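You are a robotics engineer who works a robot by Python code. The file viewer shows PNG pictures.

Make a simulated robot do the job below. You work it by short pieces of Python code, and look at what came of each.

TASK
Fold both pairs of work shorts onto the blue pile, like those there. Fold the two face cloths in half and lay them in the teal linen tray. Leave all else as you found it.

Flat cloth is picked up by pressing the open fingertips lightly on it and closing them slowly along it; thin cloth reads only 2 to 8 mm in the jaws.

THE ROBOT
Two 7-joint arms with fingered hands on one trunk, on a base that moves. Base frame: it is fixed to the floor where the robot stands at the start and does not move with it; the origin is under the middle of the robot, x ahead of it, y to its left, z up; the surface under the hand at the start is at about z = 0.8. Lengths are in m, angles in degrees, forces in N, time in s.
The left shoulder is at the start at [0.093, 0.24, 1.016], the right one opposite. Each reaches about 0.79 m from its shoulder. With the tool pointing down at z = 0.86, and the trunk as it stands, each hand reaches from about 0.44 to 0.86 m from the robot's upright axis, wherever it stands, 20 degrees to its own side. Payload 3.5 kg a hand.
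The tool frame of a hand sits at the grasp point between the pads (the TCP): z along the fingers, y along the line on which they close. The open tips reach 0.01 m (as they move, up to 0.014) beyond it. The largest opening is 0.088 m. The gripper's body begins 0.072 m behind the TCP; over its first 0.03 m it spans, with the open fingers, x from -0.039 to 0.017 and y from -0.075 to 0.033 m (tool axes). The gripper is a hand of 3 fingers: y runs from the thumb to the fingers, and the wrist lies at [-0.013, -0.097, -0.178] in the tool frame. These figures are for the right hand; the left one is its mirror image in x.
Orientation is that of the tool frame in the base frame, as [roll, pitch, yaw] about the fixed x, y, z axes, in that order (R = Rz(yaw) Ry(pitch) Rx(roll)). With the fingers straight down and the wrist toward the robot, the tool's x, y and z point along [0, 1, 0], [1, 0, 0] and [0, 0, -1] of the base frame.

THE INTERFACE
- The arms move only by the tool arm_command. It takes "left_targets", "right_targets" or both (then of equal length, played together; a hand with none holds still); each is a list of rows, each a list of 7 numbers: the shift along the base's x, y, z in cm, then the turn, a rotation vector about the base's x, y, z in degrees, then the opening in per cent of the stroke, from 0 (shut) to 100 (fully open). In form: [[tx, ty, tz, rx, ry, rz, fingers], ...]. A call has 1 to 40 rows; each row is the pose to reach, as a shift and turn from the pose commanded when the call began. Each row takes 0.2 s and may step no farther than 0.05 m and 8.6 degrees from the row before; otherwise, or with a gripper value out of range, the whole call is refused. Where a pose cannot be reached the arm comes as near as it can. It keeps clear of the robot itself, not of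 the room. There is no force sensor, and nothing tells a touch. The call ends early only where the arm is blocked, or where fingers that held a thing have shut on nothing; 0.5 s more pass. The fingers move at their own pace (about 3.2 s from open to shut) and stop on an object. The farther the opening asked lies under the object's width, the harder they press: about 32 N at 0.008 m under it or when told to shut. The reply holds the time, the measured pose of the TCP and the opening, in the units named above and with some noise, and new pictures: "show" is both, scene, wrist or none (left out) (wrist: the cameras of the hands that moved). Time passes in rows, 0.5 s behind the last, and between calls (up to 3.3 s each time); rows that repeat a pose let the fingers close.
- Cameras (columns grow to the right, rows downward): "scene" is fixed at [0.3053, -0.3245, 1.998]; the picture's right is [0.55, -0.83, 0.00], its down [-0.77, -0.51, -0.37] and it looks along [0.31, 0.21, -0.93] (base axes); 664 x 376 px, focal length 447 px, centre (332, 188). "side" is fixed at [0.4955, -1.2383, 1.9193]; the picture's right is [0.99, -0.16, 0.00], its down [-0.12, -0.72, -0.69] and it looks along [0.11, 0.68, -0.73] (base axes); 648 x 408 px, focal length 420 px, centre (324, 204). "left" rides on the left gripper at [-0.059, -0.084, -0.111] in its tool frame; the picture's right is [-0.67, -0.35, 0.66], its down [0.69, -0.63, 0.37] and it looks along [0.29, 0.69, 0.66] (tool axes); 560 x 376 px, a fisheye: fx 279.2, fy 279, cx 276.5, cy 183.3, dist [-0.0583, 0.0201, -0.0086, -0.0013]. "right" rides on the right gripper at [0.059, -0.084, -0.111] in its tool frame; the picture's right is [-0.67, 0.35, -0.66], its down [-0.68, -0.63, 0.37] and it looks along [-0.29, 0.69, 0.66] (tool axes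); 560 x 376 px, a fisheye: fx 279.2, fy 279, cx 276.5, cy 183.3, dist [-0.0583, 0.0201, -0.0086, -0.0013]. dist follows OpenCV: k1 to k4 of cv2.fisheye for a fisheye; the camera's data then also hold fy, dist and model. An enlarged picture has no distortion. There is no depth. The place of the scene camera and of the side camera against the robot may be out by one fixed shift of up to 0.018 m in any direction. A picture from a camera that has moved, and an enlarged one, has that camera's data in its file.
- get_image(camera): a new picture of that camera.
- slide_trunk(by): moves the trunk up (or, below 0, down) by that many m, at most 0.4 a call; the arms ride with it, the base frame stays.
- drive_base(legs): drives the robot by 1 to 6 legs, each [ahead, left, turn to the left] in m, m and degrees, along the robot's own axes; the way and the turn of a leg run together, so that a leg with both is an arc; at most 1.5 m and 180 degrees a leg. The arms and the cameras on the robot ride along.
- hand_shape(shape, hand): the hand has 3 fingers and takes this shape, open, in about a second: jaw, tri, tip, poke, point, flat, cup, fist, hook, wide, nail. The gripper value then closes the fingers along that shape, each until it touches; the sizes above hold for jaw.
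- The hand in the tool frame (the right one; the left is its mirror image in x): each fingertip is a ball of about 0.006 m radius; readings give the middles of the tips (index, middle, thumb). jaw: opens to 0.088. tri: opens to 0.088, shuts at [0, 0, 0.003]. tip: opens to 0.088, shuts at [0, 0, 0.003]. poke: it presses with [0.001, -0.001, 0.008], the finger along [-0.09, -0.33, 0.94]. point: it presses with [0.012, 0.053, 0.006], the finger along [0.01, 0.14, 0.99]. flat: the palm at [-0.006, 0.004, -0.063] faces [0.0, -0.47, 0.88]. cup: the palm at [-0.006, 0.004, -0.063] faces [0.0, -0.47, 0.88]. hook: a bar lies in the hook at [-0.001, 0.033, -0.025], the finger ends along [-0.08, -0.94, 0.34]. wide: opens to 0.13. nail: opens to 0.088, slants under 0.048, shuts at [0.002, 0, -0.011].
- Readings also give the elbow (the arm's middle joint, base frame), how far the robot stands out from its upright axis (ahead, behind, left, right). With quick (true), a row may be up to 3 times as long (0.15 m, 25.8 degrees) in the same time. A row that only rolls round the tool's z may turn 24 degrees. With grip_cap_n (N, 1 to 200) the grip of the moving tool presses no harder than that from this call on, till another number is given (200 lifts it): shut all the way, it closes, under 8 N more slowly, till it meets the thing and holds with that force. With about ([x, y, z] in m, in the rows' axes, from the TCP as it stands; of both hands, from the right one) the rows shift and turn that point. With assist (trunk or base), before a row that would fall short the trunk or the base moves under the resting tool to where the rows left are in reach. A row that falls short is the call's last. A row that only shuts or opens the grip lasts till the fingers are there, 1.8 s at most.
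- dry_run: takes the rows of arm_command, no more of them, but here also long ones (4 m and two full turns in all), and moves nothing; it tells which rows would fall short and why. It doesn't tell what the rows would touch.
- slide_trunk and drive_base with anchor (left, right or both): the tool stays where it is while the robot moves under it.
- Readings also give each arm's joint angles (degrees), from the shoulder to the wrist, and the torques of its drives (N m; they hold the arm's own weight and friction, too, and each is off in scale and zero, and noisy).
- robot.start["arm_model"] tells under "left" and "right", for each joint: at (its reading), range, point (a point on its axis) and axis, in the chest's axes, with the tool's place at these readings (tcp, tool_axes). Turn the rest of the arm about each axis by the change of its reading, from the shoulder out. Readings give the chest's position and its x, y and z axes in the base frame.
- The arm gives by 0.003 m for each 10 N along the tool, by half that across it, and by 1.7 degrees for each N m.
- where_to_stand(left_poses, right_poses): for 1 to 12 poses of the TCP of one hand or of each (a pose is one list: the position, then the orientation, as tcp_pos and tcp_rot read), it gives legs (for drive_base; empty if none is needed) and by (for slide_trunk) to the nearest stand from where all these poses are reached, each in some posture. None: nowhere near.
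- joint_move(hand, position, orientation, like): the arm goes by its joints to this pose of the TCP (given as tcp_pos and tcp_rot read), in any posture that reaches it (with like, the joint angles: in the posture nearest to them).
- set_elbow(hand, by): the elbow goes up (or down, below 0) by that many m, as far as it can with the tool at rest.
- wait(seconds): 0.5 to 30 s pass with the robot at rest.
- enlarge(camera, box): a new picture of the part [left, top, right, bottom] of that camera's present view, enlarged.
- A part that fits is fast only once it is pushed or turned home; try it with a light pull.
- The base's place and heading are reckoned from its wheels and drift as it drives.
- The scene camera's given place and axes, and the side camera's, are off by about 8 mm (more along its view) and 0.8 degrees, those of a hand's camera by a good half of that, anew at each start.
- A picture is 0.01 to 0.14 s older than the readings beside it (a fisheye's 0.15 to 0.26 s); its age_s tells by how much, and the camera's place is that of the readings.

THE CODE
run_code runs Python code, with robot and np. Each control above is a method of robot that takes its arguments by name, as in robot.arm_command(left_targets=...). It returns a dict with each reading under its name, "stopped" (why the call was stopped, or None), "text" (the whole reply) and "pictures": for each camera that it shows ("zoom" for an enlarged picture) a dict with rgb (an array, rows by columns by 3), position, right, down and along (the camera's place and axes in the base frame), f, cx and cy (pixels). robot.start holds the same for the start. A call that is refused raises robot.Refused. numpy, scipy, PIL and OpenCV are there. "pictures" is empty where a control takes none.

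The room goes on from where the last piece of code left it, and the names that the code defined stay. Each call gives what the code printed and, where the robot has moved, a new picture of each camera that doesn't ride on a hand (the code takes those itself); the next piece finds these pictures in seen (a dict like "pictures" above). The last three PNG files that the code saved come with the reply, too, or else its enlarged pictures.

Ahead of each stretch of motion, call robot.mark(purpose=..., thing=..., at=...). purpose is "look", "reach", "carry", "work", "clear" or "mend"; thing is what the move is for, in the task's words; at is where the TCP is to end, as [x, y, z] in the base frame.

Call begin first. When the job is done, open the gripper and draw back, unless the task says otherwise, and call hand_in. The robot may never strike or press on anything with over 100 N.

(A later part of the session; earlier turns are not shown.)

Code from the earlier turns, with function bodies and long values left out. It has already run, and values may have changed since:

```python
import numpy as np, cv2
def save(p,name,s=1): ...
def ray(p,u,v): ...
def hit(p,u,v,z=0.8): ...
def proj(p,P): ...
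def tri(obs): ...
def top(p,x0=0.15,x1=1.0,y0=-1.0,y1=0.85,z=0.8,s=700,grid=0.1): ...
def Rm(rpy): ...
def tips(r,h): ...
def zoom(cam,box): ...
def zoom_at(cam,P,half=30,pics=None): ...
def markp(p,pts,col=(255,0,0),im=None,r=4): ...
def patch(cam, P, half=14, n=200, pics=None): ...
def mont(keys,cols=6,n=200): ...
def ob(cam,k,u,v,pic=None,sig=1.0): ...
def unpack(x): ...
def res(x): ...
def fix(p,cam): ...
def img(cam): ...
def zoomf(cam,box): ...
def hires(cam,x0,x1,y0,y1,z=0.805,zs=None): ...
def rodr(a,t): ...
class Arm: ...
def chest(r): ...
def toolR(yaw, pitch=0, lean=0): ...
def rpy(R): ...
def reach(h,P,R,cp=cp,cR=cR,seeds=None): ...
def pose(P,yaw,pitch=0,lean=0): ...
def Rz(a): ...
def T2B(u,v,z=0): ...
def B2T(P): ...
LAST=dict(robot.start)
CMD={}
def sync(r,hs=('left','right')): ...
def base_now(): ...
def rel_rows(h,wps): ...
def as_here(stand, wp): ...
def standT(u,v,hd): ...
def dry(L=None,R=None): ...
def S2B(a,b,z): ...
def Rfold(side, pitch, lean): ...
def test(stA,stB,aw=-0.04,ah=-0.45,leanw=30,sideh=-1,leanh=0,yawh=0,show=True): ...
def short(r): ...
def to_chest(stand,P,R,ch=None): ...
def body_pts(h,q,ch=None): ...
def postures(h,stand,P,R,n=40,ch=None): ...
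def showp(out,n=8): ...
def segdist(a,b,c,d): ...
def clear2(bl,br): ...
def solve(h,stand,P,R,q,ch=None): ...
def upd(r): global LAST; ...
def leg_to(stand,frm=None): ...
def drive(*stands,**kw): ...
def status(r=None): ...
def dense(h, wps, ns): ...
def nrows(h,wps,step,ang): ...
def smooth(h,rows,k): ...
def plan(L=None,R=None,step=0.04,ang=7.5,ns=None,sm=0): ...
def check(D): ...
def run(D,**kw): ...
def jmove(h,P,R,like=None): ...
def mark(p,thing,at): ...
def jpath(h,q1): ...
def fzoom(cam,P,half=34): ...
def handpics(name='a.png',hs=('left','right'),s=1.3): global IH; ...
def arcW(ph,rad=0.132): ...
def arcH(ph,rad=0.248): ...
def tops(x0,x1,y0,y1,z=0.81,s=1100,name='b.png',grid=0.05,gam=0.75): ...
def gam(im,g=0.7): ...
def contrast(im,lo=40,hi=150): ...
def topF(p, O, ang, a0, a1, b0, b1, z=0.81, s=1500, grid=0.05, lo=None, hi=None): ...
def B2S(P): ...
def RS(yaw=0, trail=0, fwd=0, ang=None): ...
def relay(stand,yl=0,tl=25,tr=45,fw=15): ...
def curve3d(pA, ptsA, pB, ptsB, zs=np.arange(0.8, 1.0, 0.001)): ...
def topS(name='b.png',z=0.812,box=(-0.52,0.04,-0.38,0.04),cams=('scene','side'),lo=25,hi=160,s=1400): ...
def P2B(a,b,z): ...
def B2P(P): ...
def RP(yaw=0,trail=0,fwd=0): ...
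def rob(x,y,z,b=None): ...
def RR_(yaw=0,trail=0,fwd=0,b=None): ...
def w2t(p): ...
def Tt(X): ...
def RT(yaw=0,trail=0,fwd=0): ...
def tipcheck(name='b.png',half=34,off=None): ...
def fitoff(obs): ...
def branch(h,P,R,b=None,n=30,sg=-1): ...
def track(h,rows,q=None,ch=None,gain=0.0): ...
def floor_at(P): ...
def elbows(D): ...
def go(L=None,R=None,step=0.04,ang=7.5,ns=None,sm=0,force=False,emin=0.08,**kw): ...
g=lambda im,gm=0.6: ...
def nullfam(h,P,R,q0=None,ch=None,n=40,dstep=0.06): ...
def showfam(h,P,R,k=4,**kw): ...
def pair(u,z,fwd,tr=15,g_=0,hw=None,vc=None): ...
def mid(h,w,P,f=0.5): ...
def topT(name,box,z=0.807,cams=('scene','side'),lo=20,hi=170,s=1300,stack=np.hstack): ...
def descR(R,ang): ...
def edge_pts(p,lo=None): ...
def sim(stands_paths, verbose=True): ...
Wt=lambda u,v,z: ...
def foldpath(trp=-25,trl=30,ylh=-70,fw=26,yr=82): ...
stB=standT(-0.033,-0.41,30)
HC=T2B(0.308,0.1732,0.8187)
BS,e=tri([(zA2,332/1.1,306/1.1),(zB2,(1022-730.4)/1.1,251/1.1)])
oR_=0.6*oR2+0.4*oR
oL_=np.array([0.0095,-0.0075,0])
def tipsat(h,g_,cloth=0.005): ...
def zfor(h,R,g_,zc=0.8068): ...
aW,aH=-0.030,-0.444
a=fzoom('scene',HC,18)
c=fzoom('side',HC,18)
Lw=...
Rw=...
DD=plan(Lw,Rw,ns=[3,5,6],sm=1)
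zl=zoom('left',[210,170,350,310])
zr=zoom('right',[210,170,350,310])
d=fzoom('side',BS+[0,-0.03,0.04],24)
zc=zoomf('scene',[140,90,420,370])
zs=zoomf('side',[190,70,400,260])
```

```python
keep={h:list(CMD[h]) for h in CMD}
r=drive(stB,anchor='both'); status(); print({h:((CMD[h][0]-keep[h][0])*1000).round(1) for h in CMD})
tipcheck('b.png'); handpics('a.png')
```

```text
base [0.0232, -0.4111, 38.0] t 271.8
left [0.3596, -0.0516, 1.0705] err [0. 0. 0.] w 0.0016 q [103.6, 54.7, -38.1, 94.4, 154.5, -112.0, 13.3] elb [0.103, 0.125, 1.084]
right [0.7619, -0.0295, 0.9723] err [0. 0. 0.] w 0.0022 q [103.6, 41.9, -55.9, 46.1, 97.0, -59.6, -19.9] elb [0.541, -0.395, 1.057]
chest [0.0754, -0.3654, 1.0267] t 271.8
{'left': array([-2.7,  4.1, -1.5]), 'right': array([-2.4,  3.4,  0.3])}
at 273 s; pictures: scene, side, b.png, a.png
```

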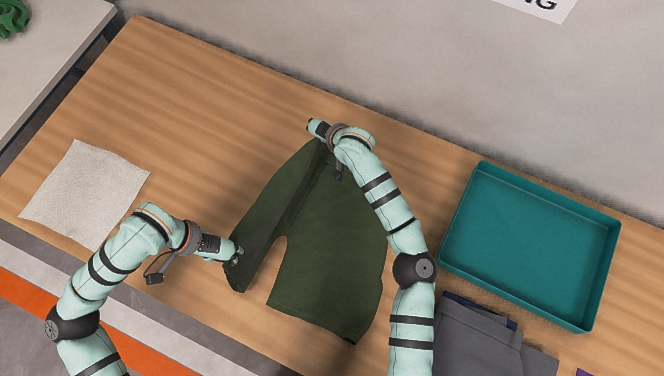

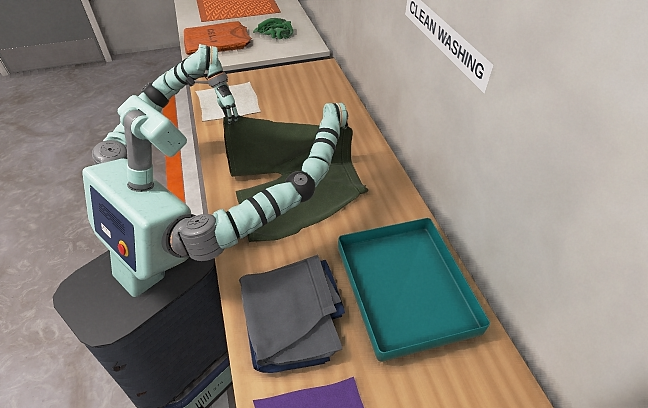

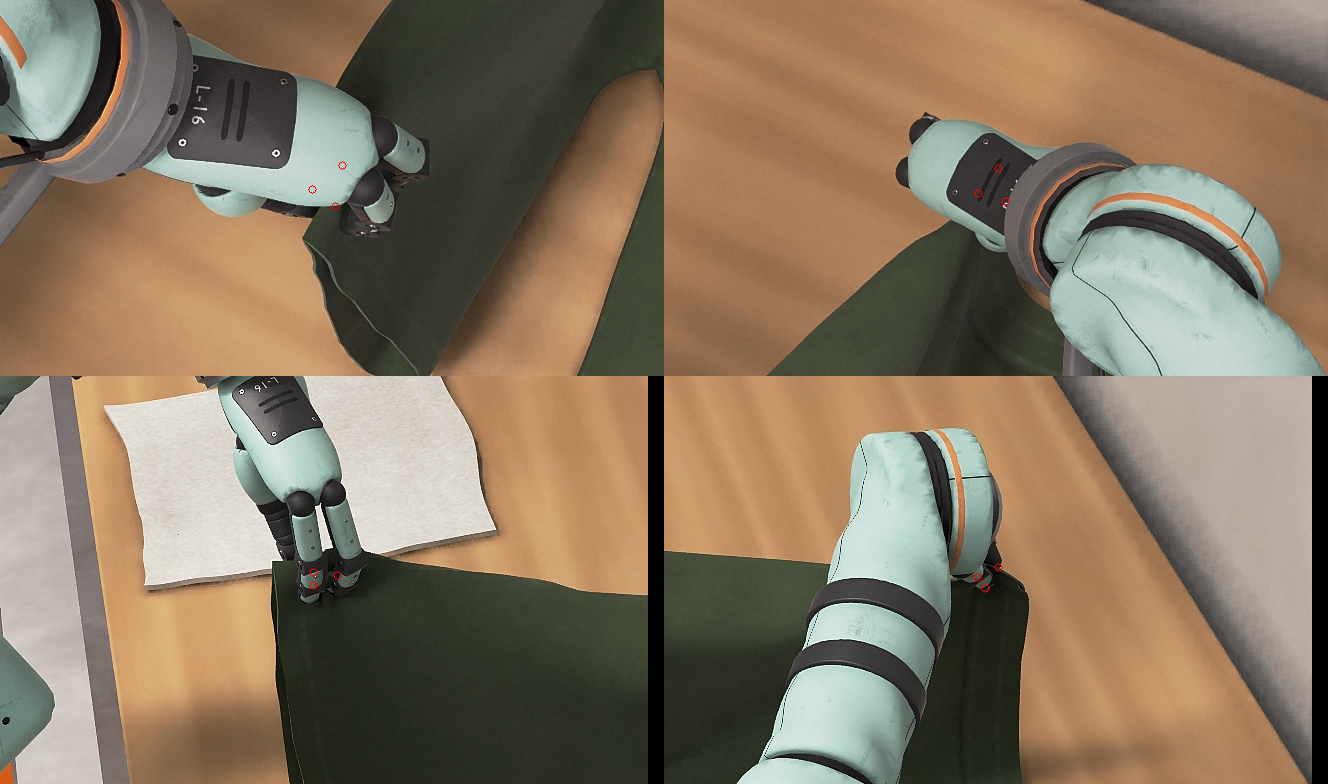

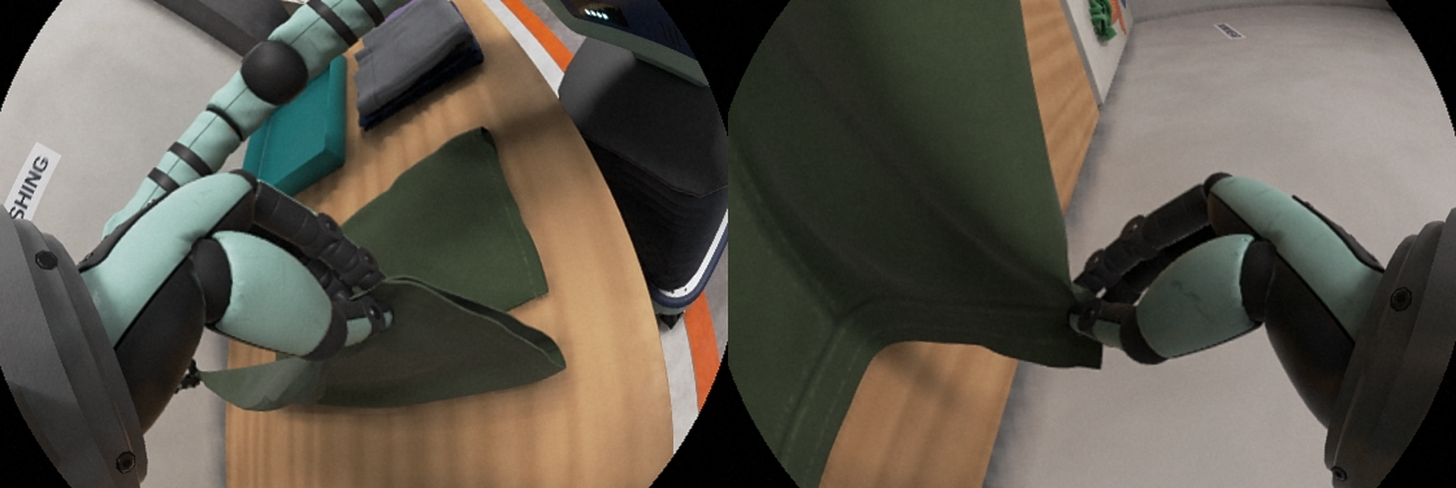

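```python
oL_=np.array([0.008,-0.0055,0]); oR_=np.array([0.004,-0.021,0])
Lw=[(S2B(-0.436,-0.045,1.075)+oL_,RS(-68,6,0),0),(S2B(-0.436,-0.16,0.978)+oL_,RS(-68,20,0),0),(S2B(-0.437,-0.24,0.892)+oL_,RS(-68,30,0),0),(S2B(-0.438,-0.280,0.843)+oL_,RS(-68,35,0),0)]
Rw=[(S2B(-0.030,-0.03,0.968)+oR_,RS(82,12,27),0),(S2B(-0.030,-0.10,0.917)+oR_,RS(82,24,20),0),(S2B(-0.029,-0.148,0.870)+oR_,RS(82,32,14),0),(S2B(-0.028,-0.171,0.842)+oR_,RS(82,35,10),0)]
DD=plan(Lw,Rw,ns=[3,5,4,4],sm=1); print(check(DD),elbows(DD))
TL=track('left',DD['left']); TR=track('right',DD['right'])
print([B2T(x[1]).round(3).tolist() for x in TR[::3]]); print([B2T(x[1]).round(3).tolist() for x in TL[::3]])
print([round(clear2(body_pts('left',a[0],chest(LAST)),body_pts('right',b[0],chest(LAST))),2) for a,b in zip(TL,TR)])
showfam('right',CMD['right'][0],CMD['right'][1]); showfam('right',Rw[-1][0],Rw[-1][1],q0=TR[-1][0])
```

```text
L:row 15, 16 [the arm would meet the robot's body; short by 0.005 m and 0.0 degrees] {'left': (np.float64(0.258), np.float64(0.243), [119.0, -2.0, -75.0, 86.0, 114.0, -103.0, 44.0]), 'right': (np.float64(0.026), np.float64(0.074), [63.0, 55.0, -24.0, 55.0, 139.0, -59.0, -57.0])}
[[0.487, -0.478, 1.048], [0.495, -0.53, 1.026], [0.492, -0.578, 0.994], [0.482, -0.607, 0.96], [0.472, -0.616, 0.933], [0.468, -0.615, 0.921]]
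[[0.134, 0.1, 1.088], [0.17, 0.065, 1.105], [0.21, 0.017, 1.102], [0.243, -0.048, 1.092], [0.26, -0.112, 1.075], [0.263, -0.154, 1.058]]
[np.float64(0.33), np.float64(0.33), np.float64(0.33), np.float64(0.32), np.float64(0.32), np.float64(0.31), np.float64(0.3), np.float64(0.28), np.float64(0.27), np.float64(0.25), np.float64(0.23), np.float64(0.21), np.float64(0.19), np.float64(0.18), np.float64(0.16), np.float64(0.15)]
  conv [104.  41. -56.  44.  97. -59. -21.]
     [ 127.   40. -125.   44.  163.  -34.  -46.] [ 0.515 -0.377  1.141]
     [ 125.   42. -118.   44.  153.  -36.  -41.] [ 0.52  -0.382  1.134]
     [ 122.   43. -110.   44.  144.  -38.  -36.] [ 0.526 -0.386  1.125]
     [ 119.   44. -102.   44.  134.  -41.  -32.] [ 0.53  -0.389  1.115]
     [116.  44. -93.  44. 126. -44. -29.] [ 0.535 -0.392  1.104]
     [113.  44. -83.  44. 118. -48. -26.] [ 0.538 -0.393  1.092]
     [109.  43. -73.  44. 110. -52. -24.] [ 0.54  -0.393  1.078]
     [106.  42. -63.  44. 103. -56. -22.] [ 0.541 -0.391  1.065]
     [103.  40. -53.  44.  96. -61. -21.] [ 0.541 -0.387  1.051]
     [100.  38. -43.  44.  89. -65. -21.] [ 0.538 -0.381  1.038]
     [ 98.  35. -33.  43.  82. -69. -22.] [ 0.535 -0.374  1.026]
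     [ 96.  31. -22.  43.  74. -74. -23.] [ 0.529 -0.365  1.015]
     [ 95.  28. -12.  43.  67. -77. -24.] [ 0.522 -0.354  1.006]
     [ 95.  24.  -2.  43.  60. -81. -26.] [ 0.514 -0.343  1.   ]
     [ 95.  20.   8.  43.  52. -83. -29.] [ 0.505 -0.332  0.996]
     [ 96.  16.  18.  43.  44. -85. -32.] [ 0.496 -0.32   0.995]
     [ 97.  13.  28.  43.  36. -87. -36.] [ 0.486 -0.309  0.997]
     [ 99.  10.  38.  43.  28. -87. -39.] [ 0.476 -0.298  1.001]
     [101.   7.  45.  44.  22. -87. -43.] [ 0.469 -0.291  1.005]
  conv [ 63.  55. -24.  54. 139. -59. -57.]
     [ 70.  63. -48.  55. 162. -51. -69.] [ 0.559 -0.554  0.959]
     [ 67.  60. -39.  55. 154. -53. -65.] [ 0.556 -0.552  0.945]
     [ 65.  57. -31.  55. 145. -57. -60.] [ 0.553 -0.548  0.931]
     [ 63.  54. -22.  54. 137. -60. -56.] [ 0.548 -0.541  0.917]
     [ 61.  50. -13.  54. 129. -65. -52.] [ 0.544 -0.532  0.904]
     [ 61.  46.  -4.  54. 122. -70. -49.] [ 0.538 -0.52   0.892]
     [ 61.  42.   5.  54. 115. -76. -46.] [ 0.533 -0.506  0.881]
     [ 62.  37.  14.  54. 108. -82. -44.] [ 0.527 -0.489  0.873]
     [ 63.  33.  23.  54. 101. -88. -43.] [ 0.521 -0.471  0.868]
     [ 65.  28.  32.  55.  94. -94. -42.] [ 0.516 -0.451  0.867]
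     [  68.   24.   41.   55.   88. -100.  -42.] [ 0.511 -0.431  0.869]
     [  71.   21.   50.   55.   81. -106.  -42.] [ 0.507 -0.411  0.875]
     [  75.   18.   60.   55.   74. -111.  -44.] [ 0.504 -0.393  0.885]
     [  78.   16.   67.   55.   69. -114.  -45.] [ 0.503 -0.38   0.895]
at 274 s; pictures: scene, side
```

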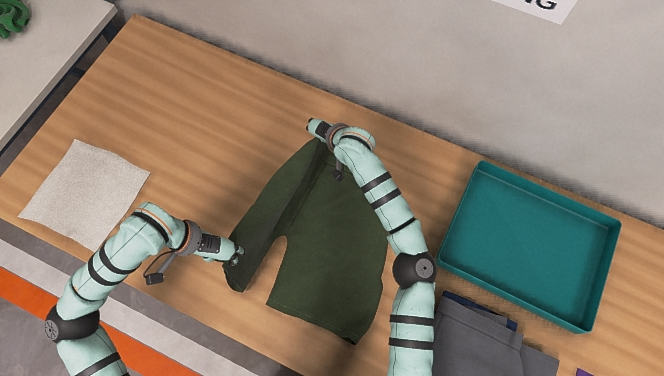

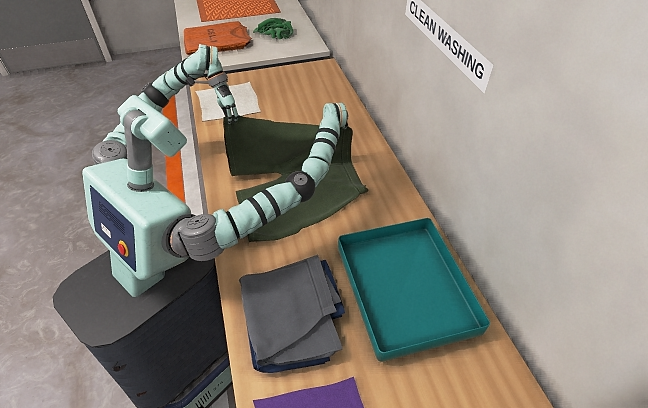

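```python
def landR(yw,tr,fw):
    return [(S2B(-0.030,-0.03,0.968)+oR_,RS(82+(yw-82)*.15,6+(tr-6)*.2,28+(fw-28)*.15),0),(S2B(-0.030,-0.10,0.917)+oR_,RS(82+(yw-82)*.55,6+(tr-6)*.6,28+(fw-28)*.55),0),(S2B(-0.029,-0.148,0.870)+oR_,RS(82+(yw-82)*.85,6+(tr-6)*.9,28+(fw-28)*.85),0),(S2B(-0.028,-0.171,0.842)+oR_,RS(yw,tr,fw),0)]
def landL(yw,tr,fw):
    return [(S2B(-0.436,-0.045,1.075)+oL_,RS(-68+(yw+68)*.15,tr*.2,fw*.15),0),(S2B(-0.436,-0.16,0.978)+oL_,RS(-68+(yw+68)*.55,tr*.6,fw*.55),0),(S2B(-0.437,-0.24,0.892)+oL_,RS(-68+(yw+68)*.85,tr*.9,fw*.85),0),(S2B(-0.438,-0.280,0.843)+oL_,RS(yw,tr,fw),0)]
fam,_=nullfam('right',CMD['right'][0],CMD['right'][1])
def qraise(fam,dz):
    z0=LAST['right_elbow'][2]+dz; i0=np.argmin([abs(f[1][2]-z0)+0.0005*abs(np.degrees(f[0][2])+70) for f in fam]); return fam[i0][0]
for yw,tr,fw in((82,20,0),(82,30,0),(60,20,5),(60,30,5),(60,30,-5),(45,25,0),(45,35,0)):
    d=smooth('right',dense('right',landR(yw,tr,fw),[3,5,4,4]),1); s=''
    for dz in(0,0.03,0.05):
        t_=track('right',d,q=qraise(fam,dz)); s+=' | dz %.2f elb %s wr %.3f q %s'%(dz,B2T(t_[-1][1]).round(3),t_[-1][2][2],np.degrees(t_[-1][0]).round(0).astype(int).tolist())
    print(yw,tr,fw,s)
for yw,tr,fw in((-68,25,0),(-68,30,-10),(-50,30,0),(-50,30,-10),(-80,30,-10),(-35,30,0)):
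    DD=plan(landL(yw,tr,fw),landR(60,30,0),ns=[3,5,4,4],sm=1); print(yw,tr,fw,check(DD),elbows(DD)['left'])
```

```text
82 20 0  | dz 0.00 elb [ 0.489 -0.565  0.972] wr 0.976 q [80, 53, -38, 38, 139, -78, -44] | dz 0.03 elb [ 0.492 -0.57   0.991] wr 0.976 q [84, 57, -56, 38, 154, -72, -49] | dz 0.05 elb [ 0.493 -0.57   1.002] wr 0.976 q [87, 58, -67, 38, 163, -70, -52]
82 30 0  | dz 0.00 elb [ 0.485 -0.572  0.953] wr 0.947 q [75, 52, -31, 37, 146, -77, -51] | dz 0.03 elb [ 0.488 -0.578  0.97 ] wr 0.947 q [78, 56, -48, 37, 160, -73, -56] | dz 0.05 elb [ 0.488 -0.578  0.973] wr 0.947 q [79, 56, -51, 37, 163, -72, -57]
60 20 5  | dz 0.00 elb [ 0.479 -0.63   0.975] wr 0.975 q [73, 65, -47, 65, 119, -46, -16] | dz 0.03 elb [ 0.483 -0.631  1.012] wr 0.975 q [83, 69, -67, 66, 134, -37, -25] | dz 0.05 elb [ 0.485 -0.627  1.035] wr 0.975 q [90, 71, -82, 66, 148, -32, -34]
60 30 5  | dz 0.00 elb [ 0.47  -0.639  0.948] wr 0.948 q [65, 63, -38, 65, 127, -42, -26] | dz 0.03 elb [ 0.476 -0.643  0.98 ] wr 0.948 q [72, 68, -55, 65, 143, -35, -36] | dz 0.05 elb [ 0.479 -0.642  1.   ] wr 0.948 q [78, 70, -67, 66, 156, -31, -45]
60 30 -5  | dz 0.00 elb [ 0.48  -0.606  0.953] wr 0.953 q [71, 58, -37, 51, 137, -60, -26] | dz 0.03 elb [ 0.484 -0.612  0.98 ] wr 0.953 q [77, 63, -55, 51, 153, -53, -34] | dz 0.05 elb [ 0.486 -0.611  0.995] wr 0.953 q [81, 64, -66, 51, 163, -51, -39]
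45 25 0  | dz 0.00 elb [ 0.478 -0.638  0.981] wr 0.970 q [73, 67, -50, 68, 114, -40, 4] | dz 0.03 elb [ 0.482 -0.636  1.021] wr 0.970 q [85, 71, -73, 68, 131, -30, -6] | dz 0.05 elb [ 0.483 -0.63   1.045] wr 0.971 q [93, 72, -88, 69, 145, -25, -16]
45 35 0  | dz 0.00 elb [ 0.469 -0.647  0.953] wr 0.943 q [65, 65, -41, 67, 123, -36, -7] | dz 0.03 elb [ 0.475 -0.649  0.986] wr 0.943 q [73, 70, -59, 68, 140, -28, -19] | dz 0.05 elb [ 0.478 -0.647  1.006] wr 0.943 q [79, 72, -70, 68, 154, -25, -29]
-68 25 0 OK (np.float64(0.235), np.float64(0.244), [112.0, 3.0, -71.0, 92.0, 107.0, -97.0, 43.0])
-68 30 -10 OK (np.float64(0.25), np.float64(0.246), [117.0, -1.0, -73.0, 81.0, 120.0, -101.0, 42.0])
-50 30 0 OK (np.float64(0.274), np.float64(0.238), [121.0, 1.0, -78.0, 94.0, 104.0, -99.0, 66.0])
-50 30 -10 L:row 16 [the arm would meet the robot's body; short by 0.008 m and 1.0 degrees] (np.float64(0.277), np.float64(0.244), [122.0, -0.0, -78.0, 86.0, 115.0, -99.0, 63.0])
-80 30 -10 L:row 16 [the arm would meet the robot's body; short by 0.007 m and 0.0 degrees] (np.float64(0.236), np.float64(0.244), [114.0, -2.0, -71.0, 76.0, 126.0, -104.0, 29.0])
-35 30 0 L:row 16 [the arm would meet the robot's body; short by 0.008 m and 1.0 degrees] (np.float64(0.298), np.float64(0.23), [127.0, -0.0, -82.0, 95.0, 103.0, -101.0, 85.0])
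at 274 s; pictures: scene, side
```

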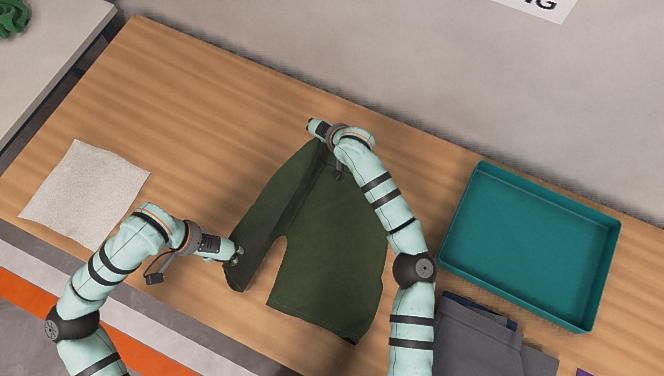

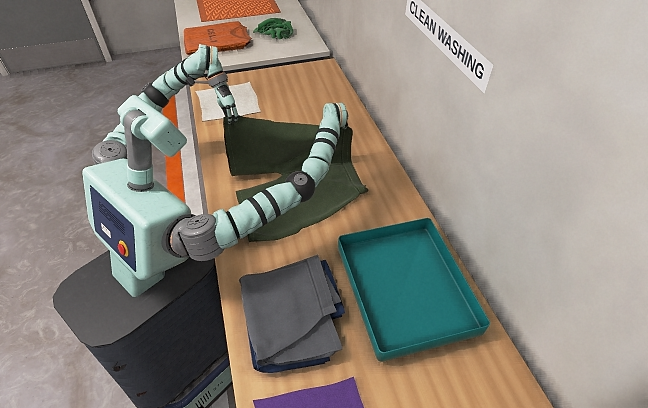

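```python
DD=plan(landL(-65,25,0),landR(70,22,0),ns=[3,5,4,4],sm=1); print(check(DD),elbows(DD))
mark('work','green work shorts: fold the left leg onto the right',DD['right'][-1][0])
r=run({h:DD[h][:12] for h in DD}); status()
handpics('a.png')
zc=zoomf('scene',[190,120,430,370]); save(g(zc['rgb']),'b.png',1.6)
zs=zoomf('side',[210,110,400,270]); save(g(zs['rgb']),'c.png',1.6)
```

```text
OK {'left': (np.float64(0.239), np.float64(0.243), [113.0, 3.0, -72.0, 93.0, 106.0, -96.0, 46.0]), 'right': (np.float64(0.066), np.float64(0.116), [74.0, 58.0, -38.0, 51.0, 132.0, -64.0, -31.0])}
left [0.402, -0.3149, 0.8946] err [ 0.6 -1.8  0.3] w 0.0 q [114.6, 13.2, -66.6, 100.2, 113.0, -98.4, 44.9] elb [0.259, -0.037, 1.068]
right [0.7863, -0.1774, 0.8711] err [-0.1 -1.9 -0.1] w 0.0022 q [76.1, 58.6, -38.4, 57.3, 124.4, -60.9, -26.2] elb [0.562, -0.525, 0.975]
chest [0.0762, -0.368, 1.0274] t 276.4
at 277 s; pictures: scene, side, a.png, b.png, c.png
```

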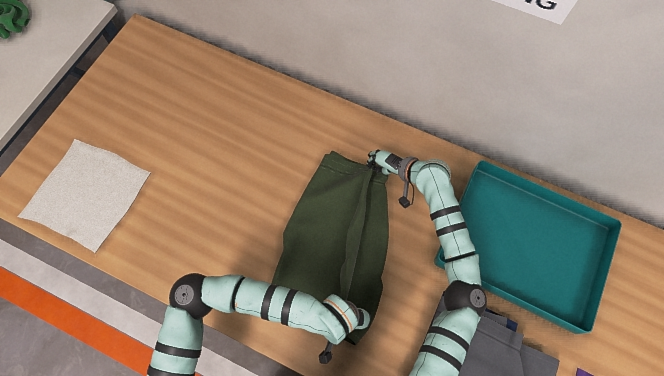

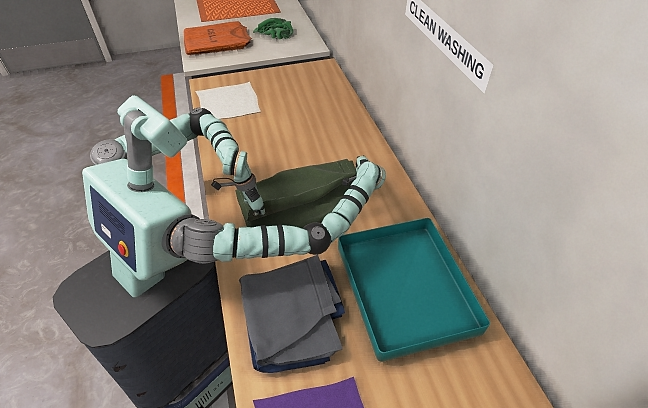

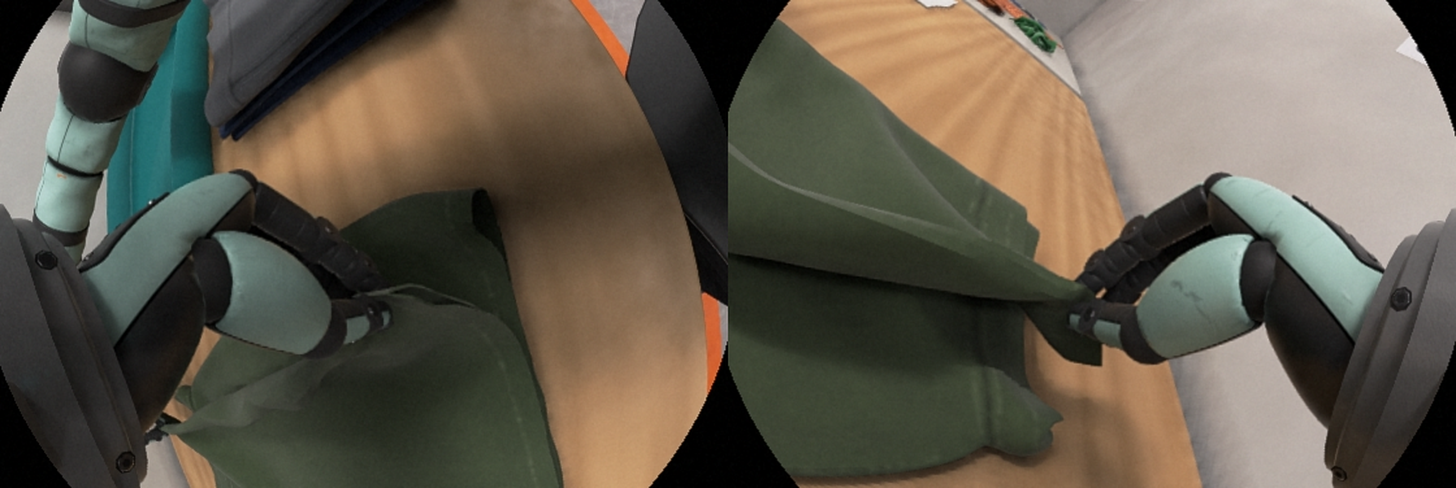

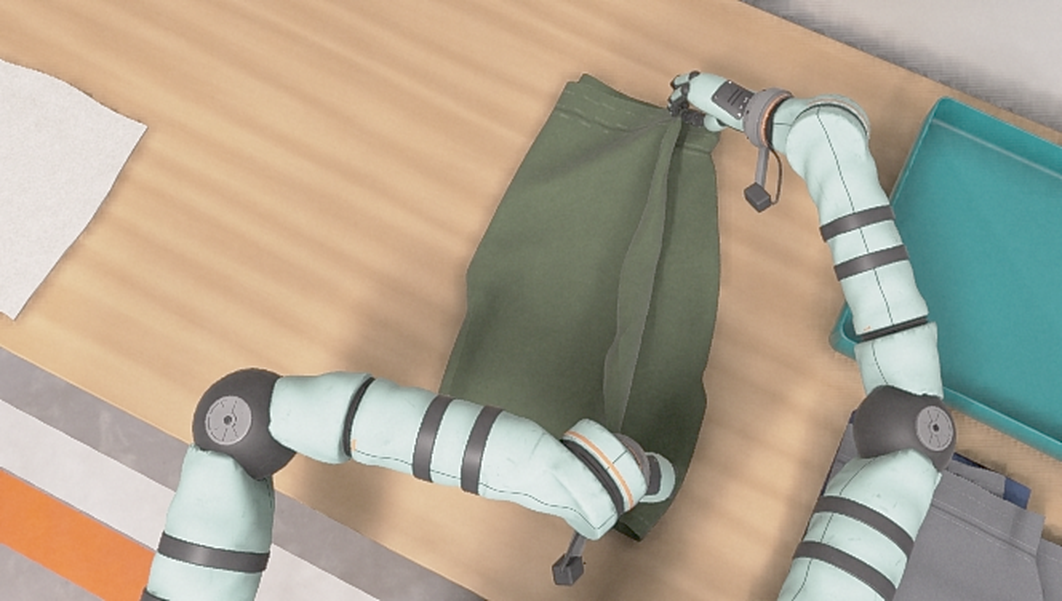

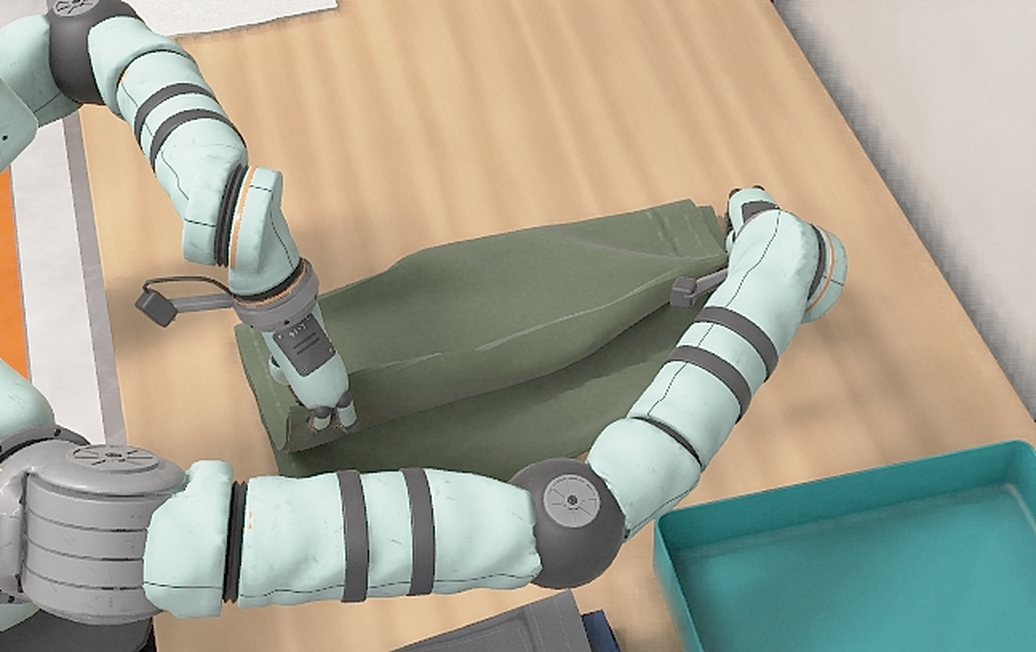

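```python
Lw=[(S2B(-0.435,-0.283,0.838)+oL_,RS(-65,26,0),0)]; Rw=[(S2B(-0.030,-0.174,0.840)+oR_,RS(68,24,-3),0)]
DD=plan(Lw,Rw,ns=[4]); print(check(DD),elbows(DD))
r=run(DD); status()
handpics('a.png')
zc=zoomf('scene',[230,130,430,370]); save(g(zc['rgb']),'b.png',1.8)
zs=zoomf('side',[220,130,390,260]); save(g(zs['rgb']),'c.png',1.6)
```

```text
OK {'left': (np.float64(0.238), np.float64(0.239), [113.0, 2.0, -73.0, 92.0, 105.0, -97.0, 46.0]), 'right': (np.float64(0.061), np.float64(0.11), [73.0, 56.0, -35.0, 49.0, 133.0, -67.0, -29.0])}
left [0.4107, -0.3593, 0.8381] err [ 0.3 -1.6  0.1] w 0.0 q [113.7, 2.0, -72.8, 91.7, 106.1, -96.1, 45.8] elb [0.2759, -0.09, 1.042]
right [0.7894, -0.2047, 0.8394] err [-0.3 -1.8 -0.6] w 0.0022 q [72.0, 57.1, -34.3, 50.5, 133.2, -66.7, -28.8] elb [0.558, -0.529, 0.957]
chest [0.076, -0.3681, 1.0273] t 278.6
at 279 s; pictures: scene, side, a.png, b.png, c.png
```

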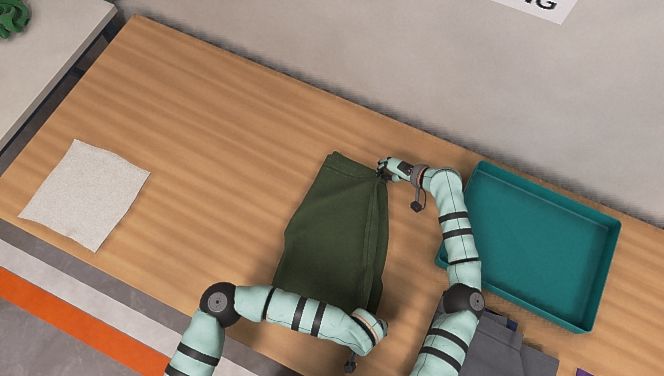

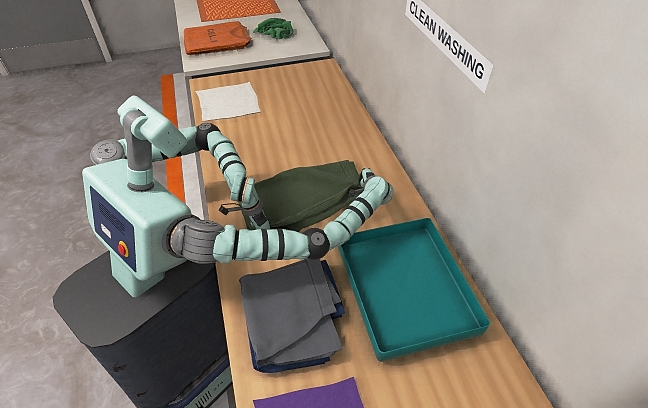

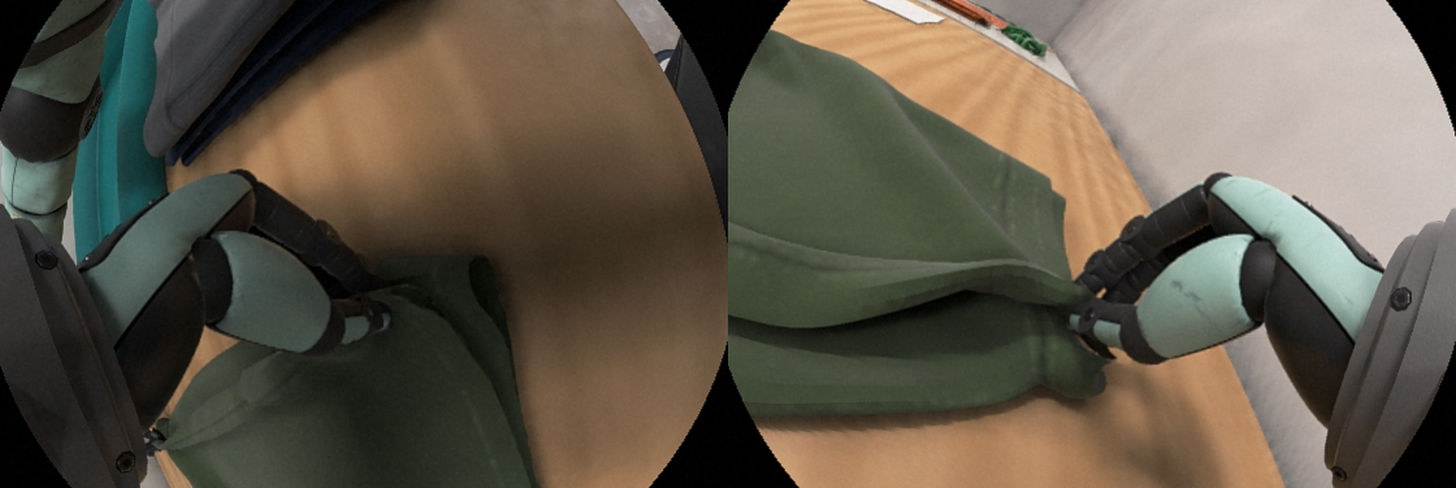

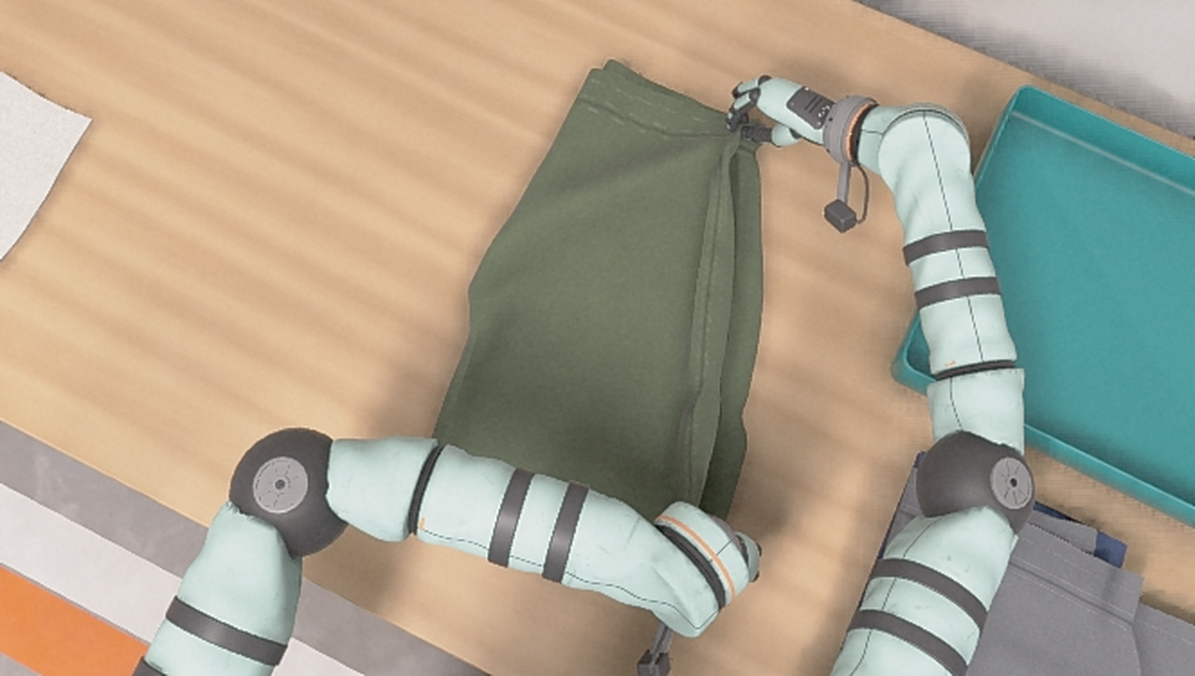

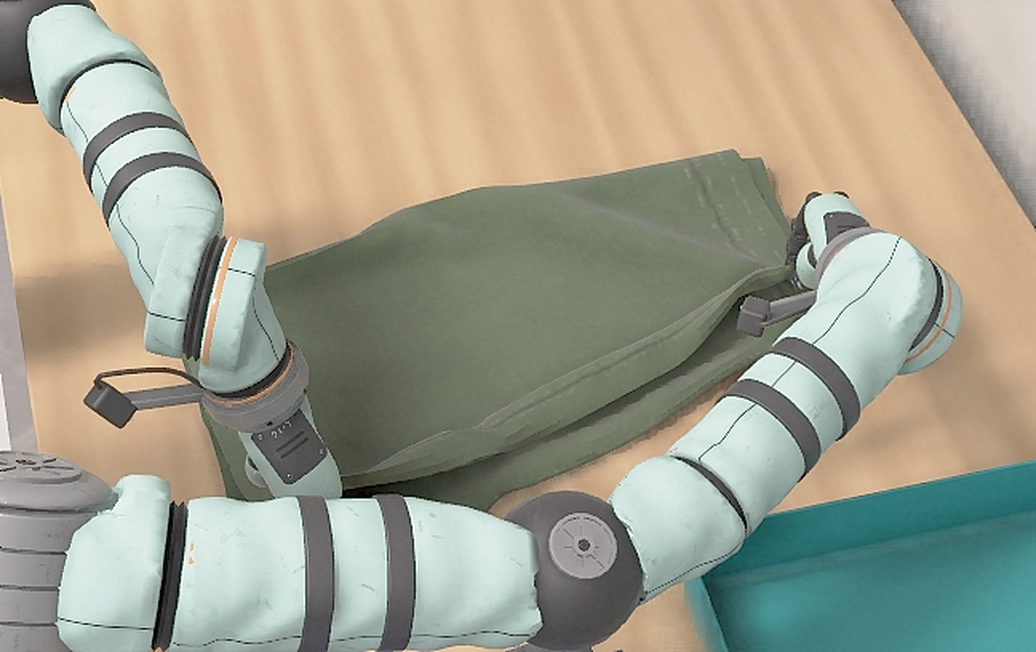

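```python
Lw=[(S2B(-0.435,-0.292,0.836)+oL_,RS(-65,22,0),14),(S2B(-0.435,-0.322,0.840)+oL_,RS(-62,10,0),28),(S2B(-0.425,-0.335,0.86)+oL_,RS(-58,2,0),36),(S2B(-0.40,-0.28,0.93)+oL_,RS(-45,-5,0),50)]
Rw=[(S2B(-0.030,-0.183,0.840)+oR_,RS(68,21,-3),14),(S2B(-0.030,-0.215,0.843)+oR_,RS(64,14,-3),28),(S2B(-0.035,-0.232,0.865)+oR_,RS(58,8,-2),36),(S2B(-0.07,-0.25,0.93)+oR_,RS(45,0,0),50)]
DD=plan(Lw,Rw,ns=[3,3,2,3],sm=1); print(check(DD),elbows(DD))
print([B2T(x[1]).round(3).tolist() for x in track('right',DD['right'])[::2]])
if check(DD)=='OK':
    mark('clear','green work shorts',Rw[-1][0]); r=run(DD); status()
    handpics('a.png')
    zc=zoomf('scene',[230,130,430,370]); save(g(zc['rgb']),'b.png',1.8)
    zs=zoomf('side',[220,130,390,260]); save(g(zs['rgb']),'c.png',1.6)
```

```text
OK {'left': (np.float64(0.198), np.float64(0.233), [105.0, 15.0, -59.0, 102.0, 93.0, -83.0, 61.0]), 'right': (np.float64(0.062), np.float64(0.113), [86.0, 80.0, -53.0, 83.0, 109.0, -75.0, 30.0])}
[[0.483, -0.598, 0.957], [0.484, -0.602, 0.962], [0.483, -0.615, 0.972], [0.481, -0.633, 0.99], [0.475, -0.658, 1.021], [0.467, -0.675, 1.055]]
left [0.4454, -0.3507, 0.9303] err [ 0.9 -1.4  0.3] w 0.0426 q [105.9, 14.2, -58.4, 101.9, 93.7, -83.6, 61.0] elb [0.252, -0.019, 1.027]
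right [0.7608, -0.2861, 0.9306] err [-1.1 -2.   0.6] w 0.0435 q [86.0, 81.6, -54.2, 84.2, 109.8, -73.7, 29.2] elb [0.55, -0.609, 1.062]
chest [0.0755, -0.368, 1.0274] t 281.6
at 282 s; pictures: scene, side, a.png, b.png, c.png
```

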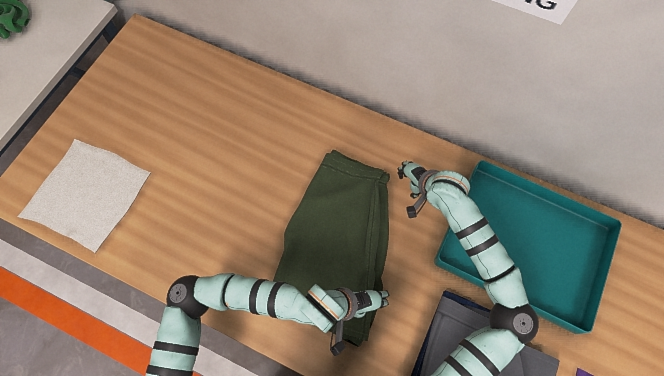

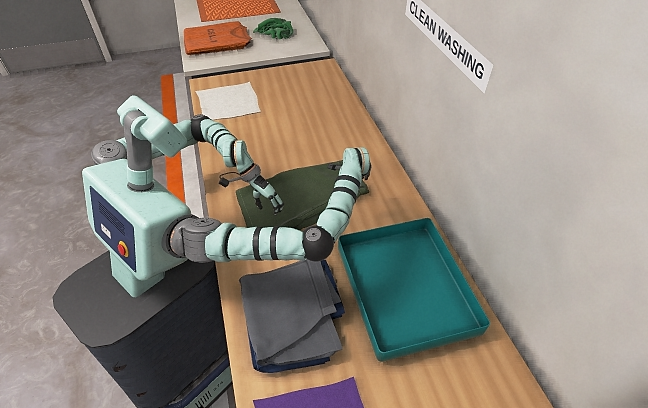

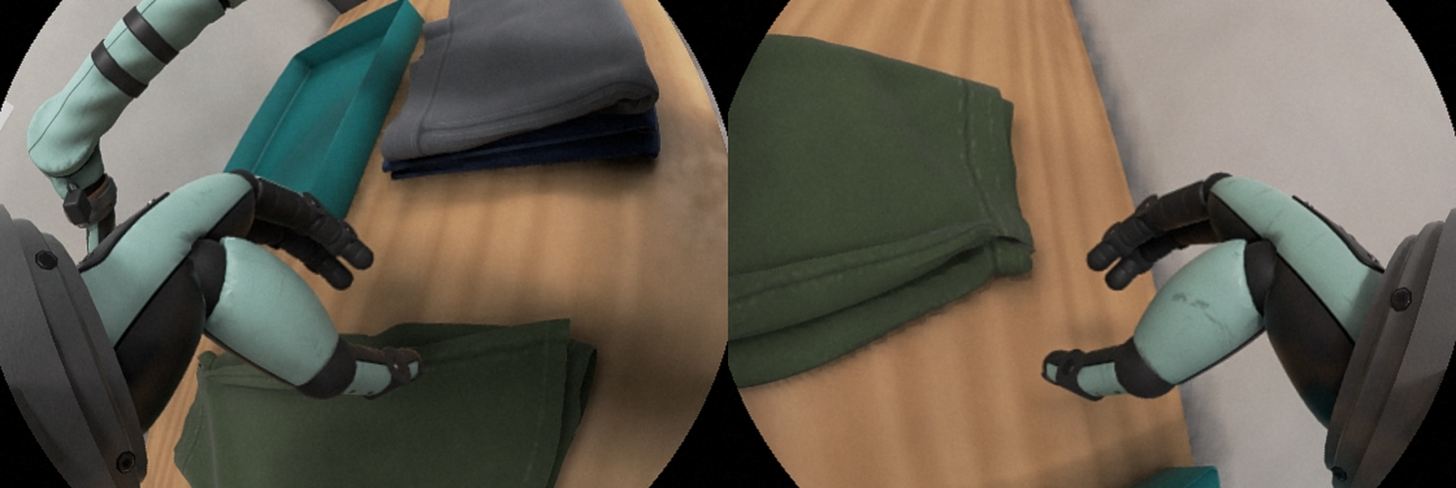

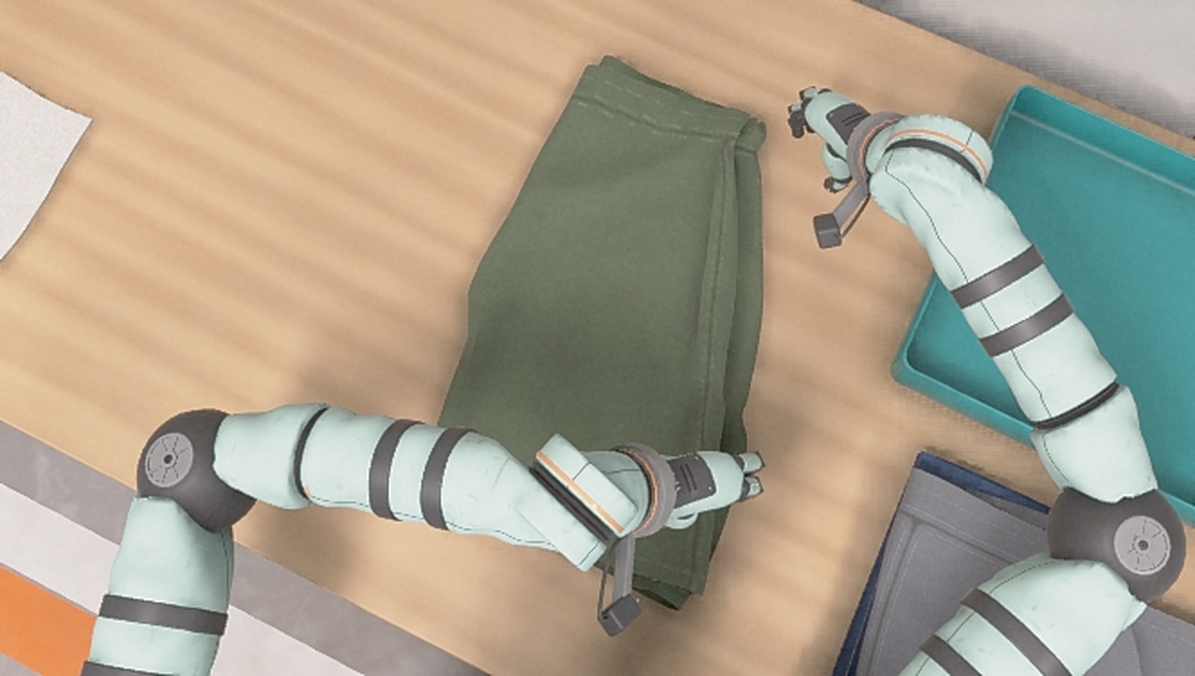

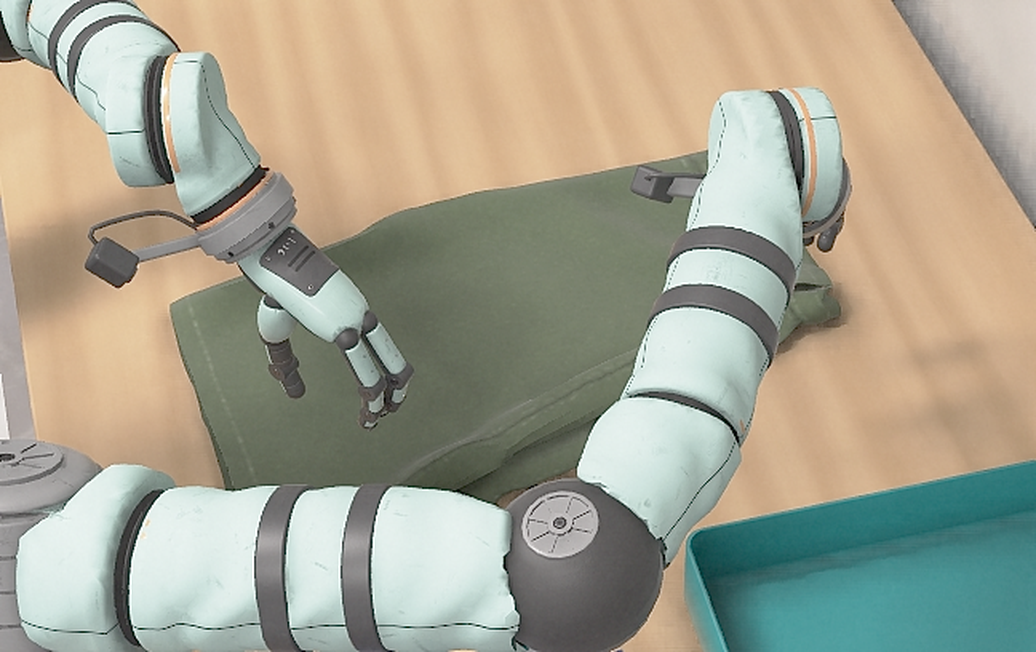

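```python
topT('a.png',(0.27,0.83,-0.47,-0.05),z=0.815,s=1500)
zr=zoom('right',[0,150,250,320]); save(contrast(zr['rgb'],10,150),'b.png',1.6)
zl=zoom('left',[120,220,480,376]); save(contrast(zl['rgb'],10,150),'c.png',1.6)
```

```text
at 282 s; pictures: a.png, b.png, c.png
```

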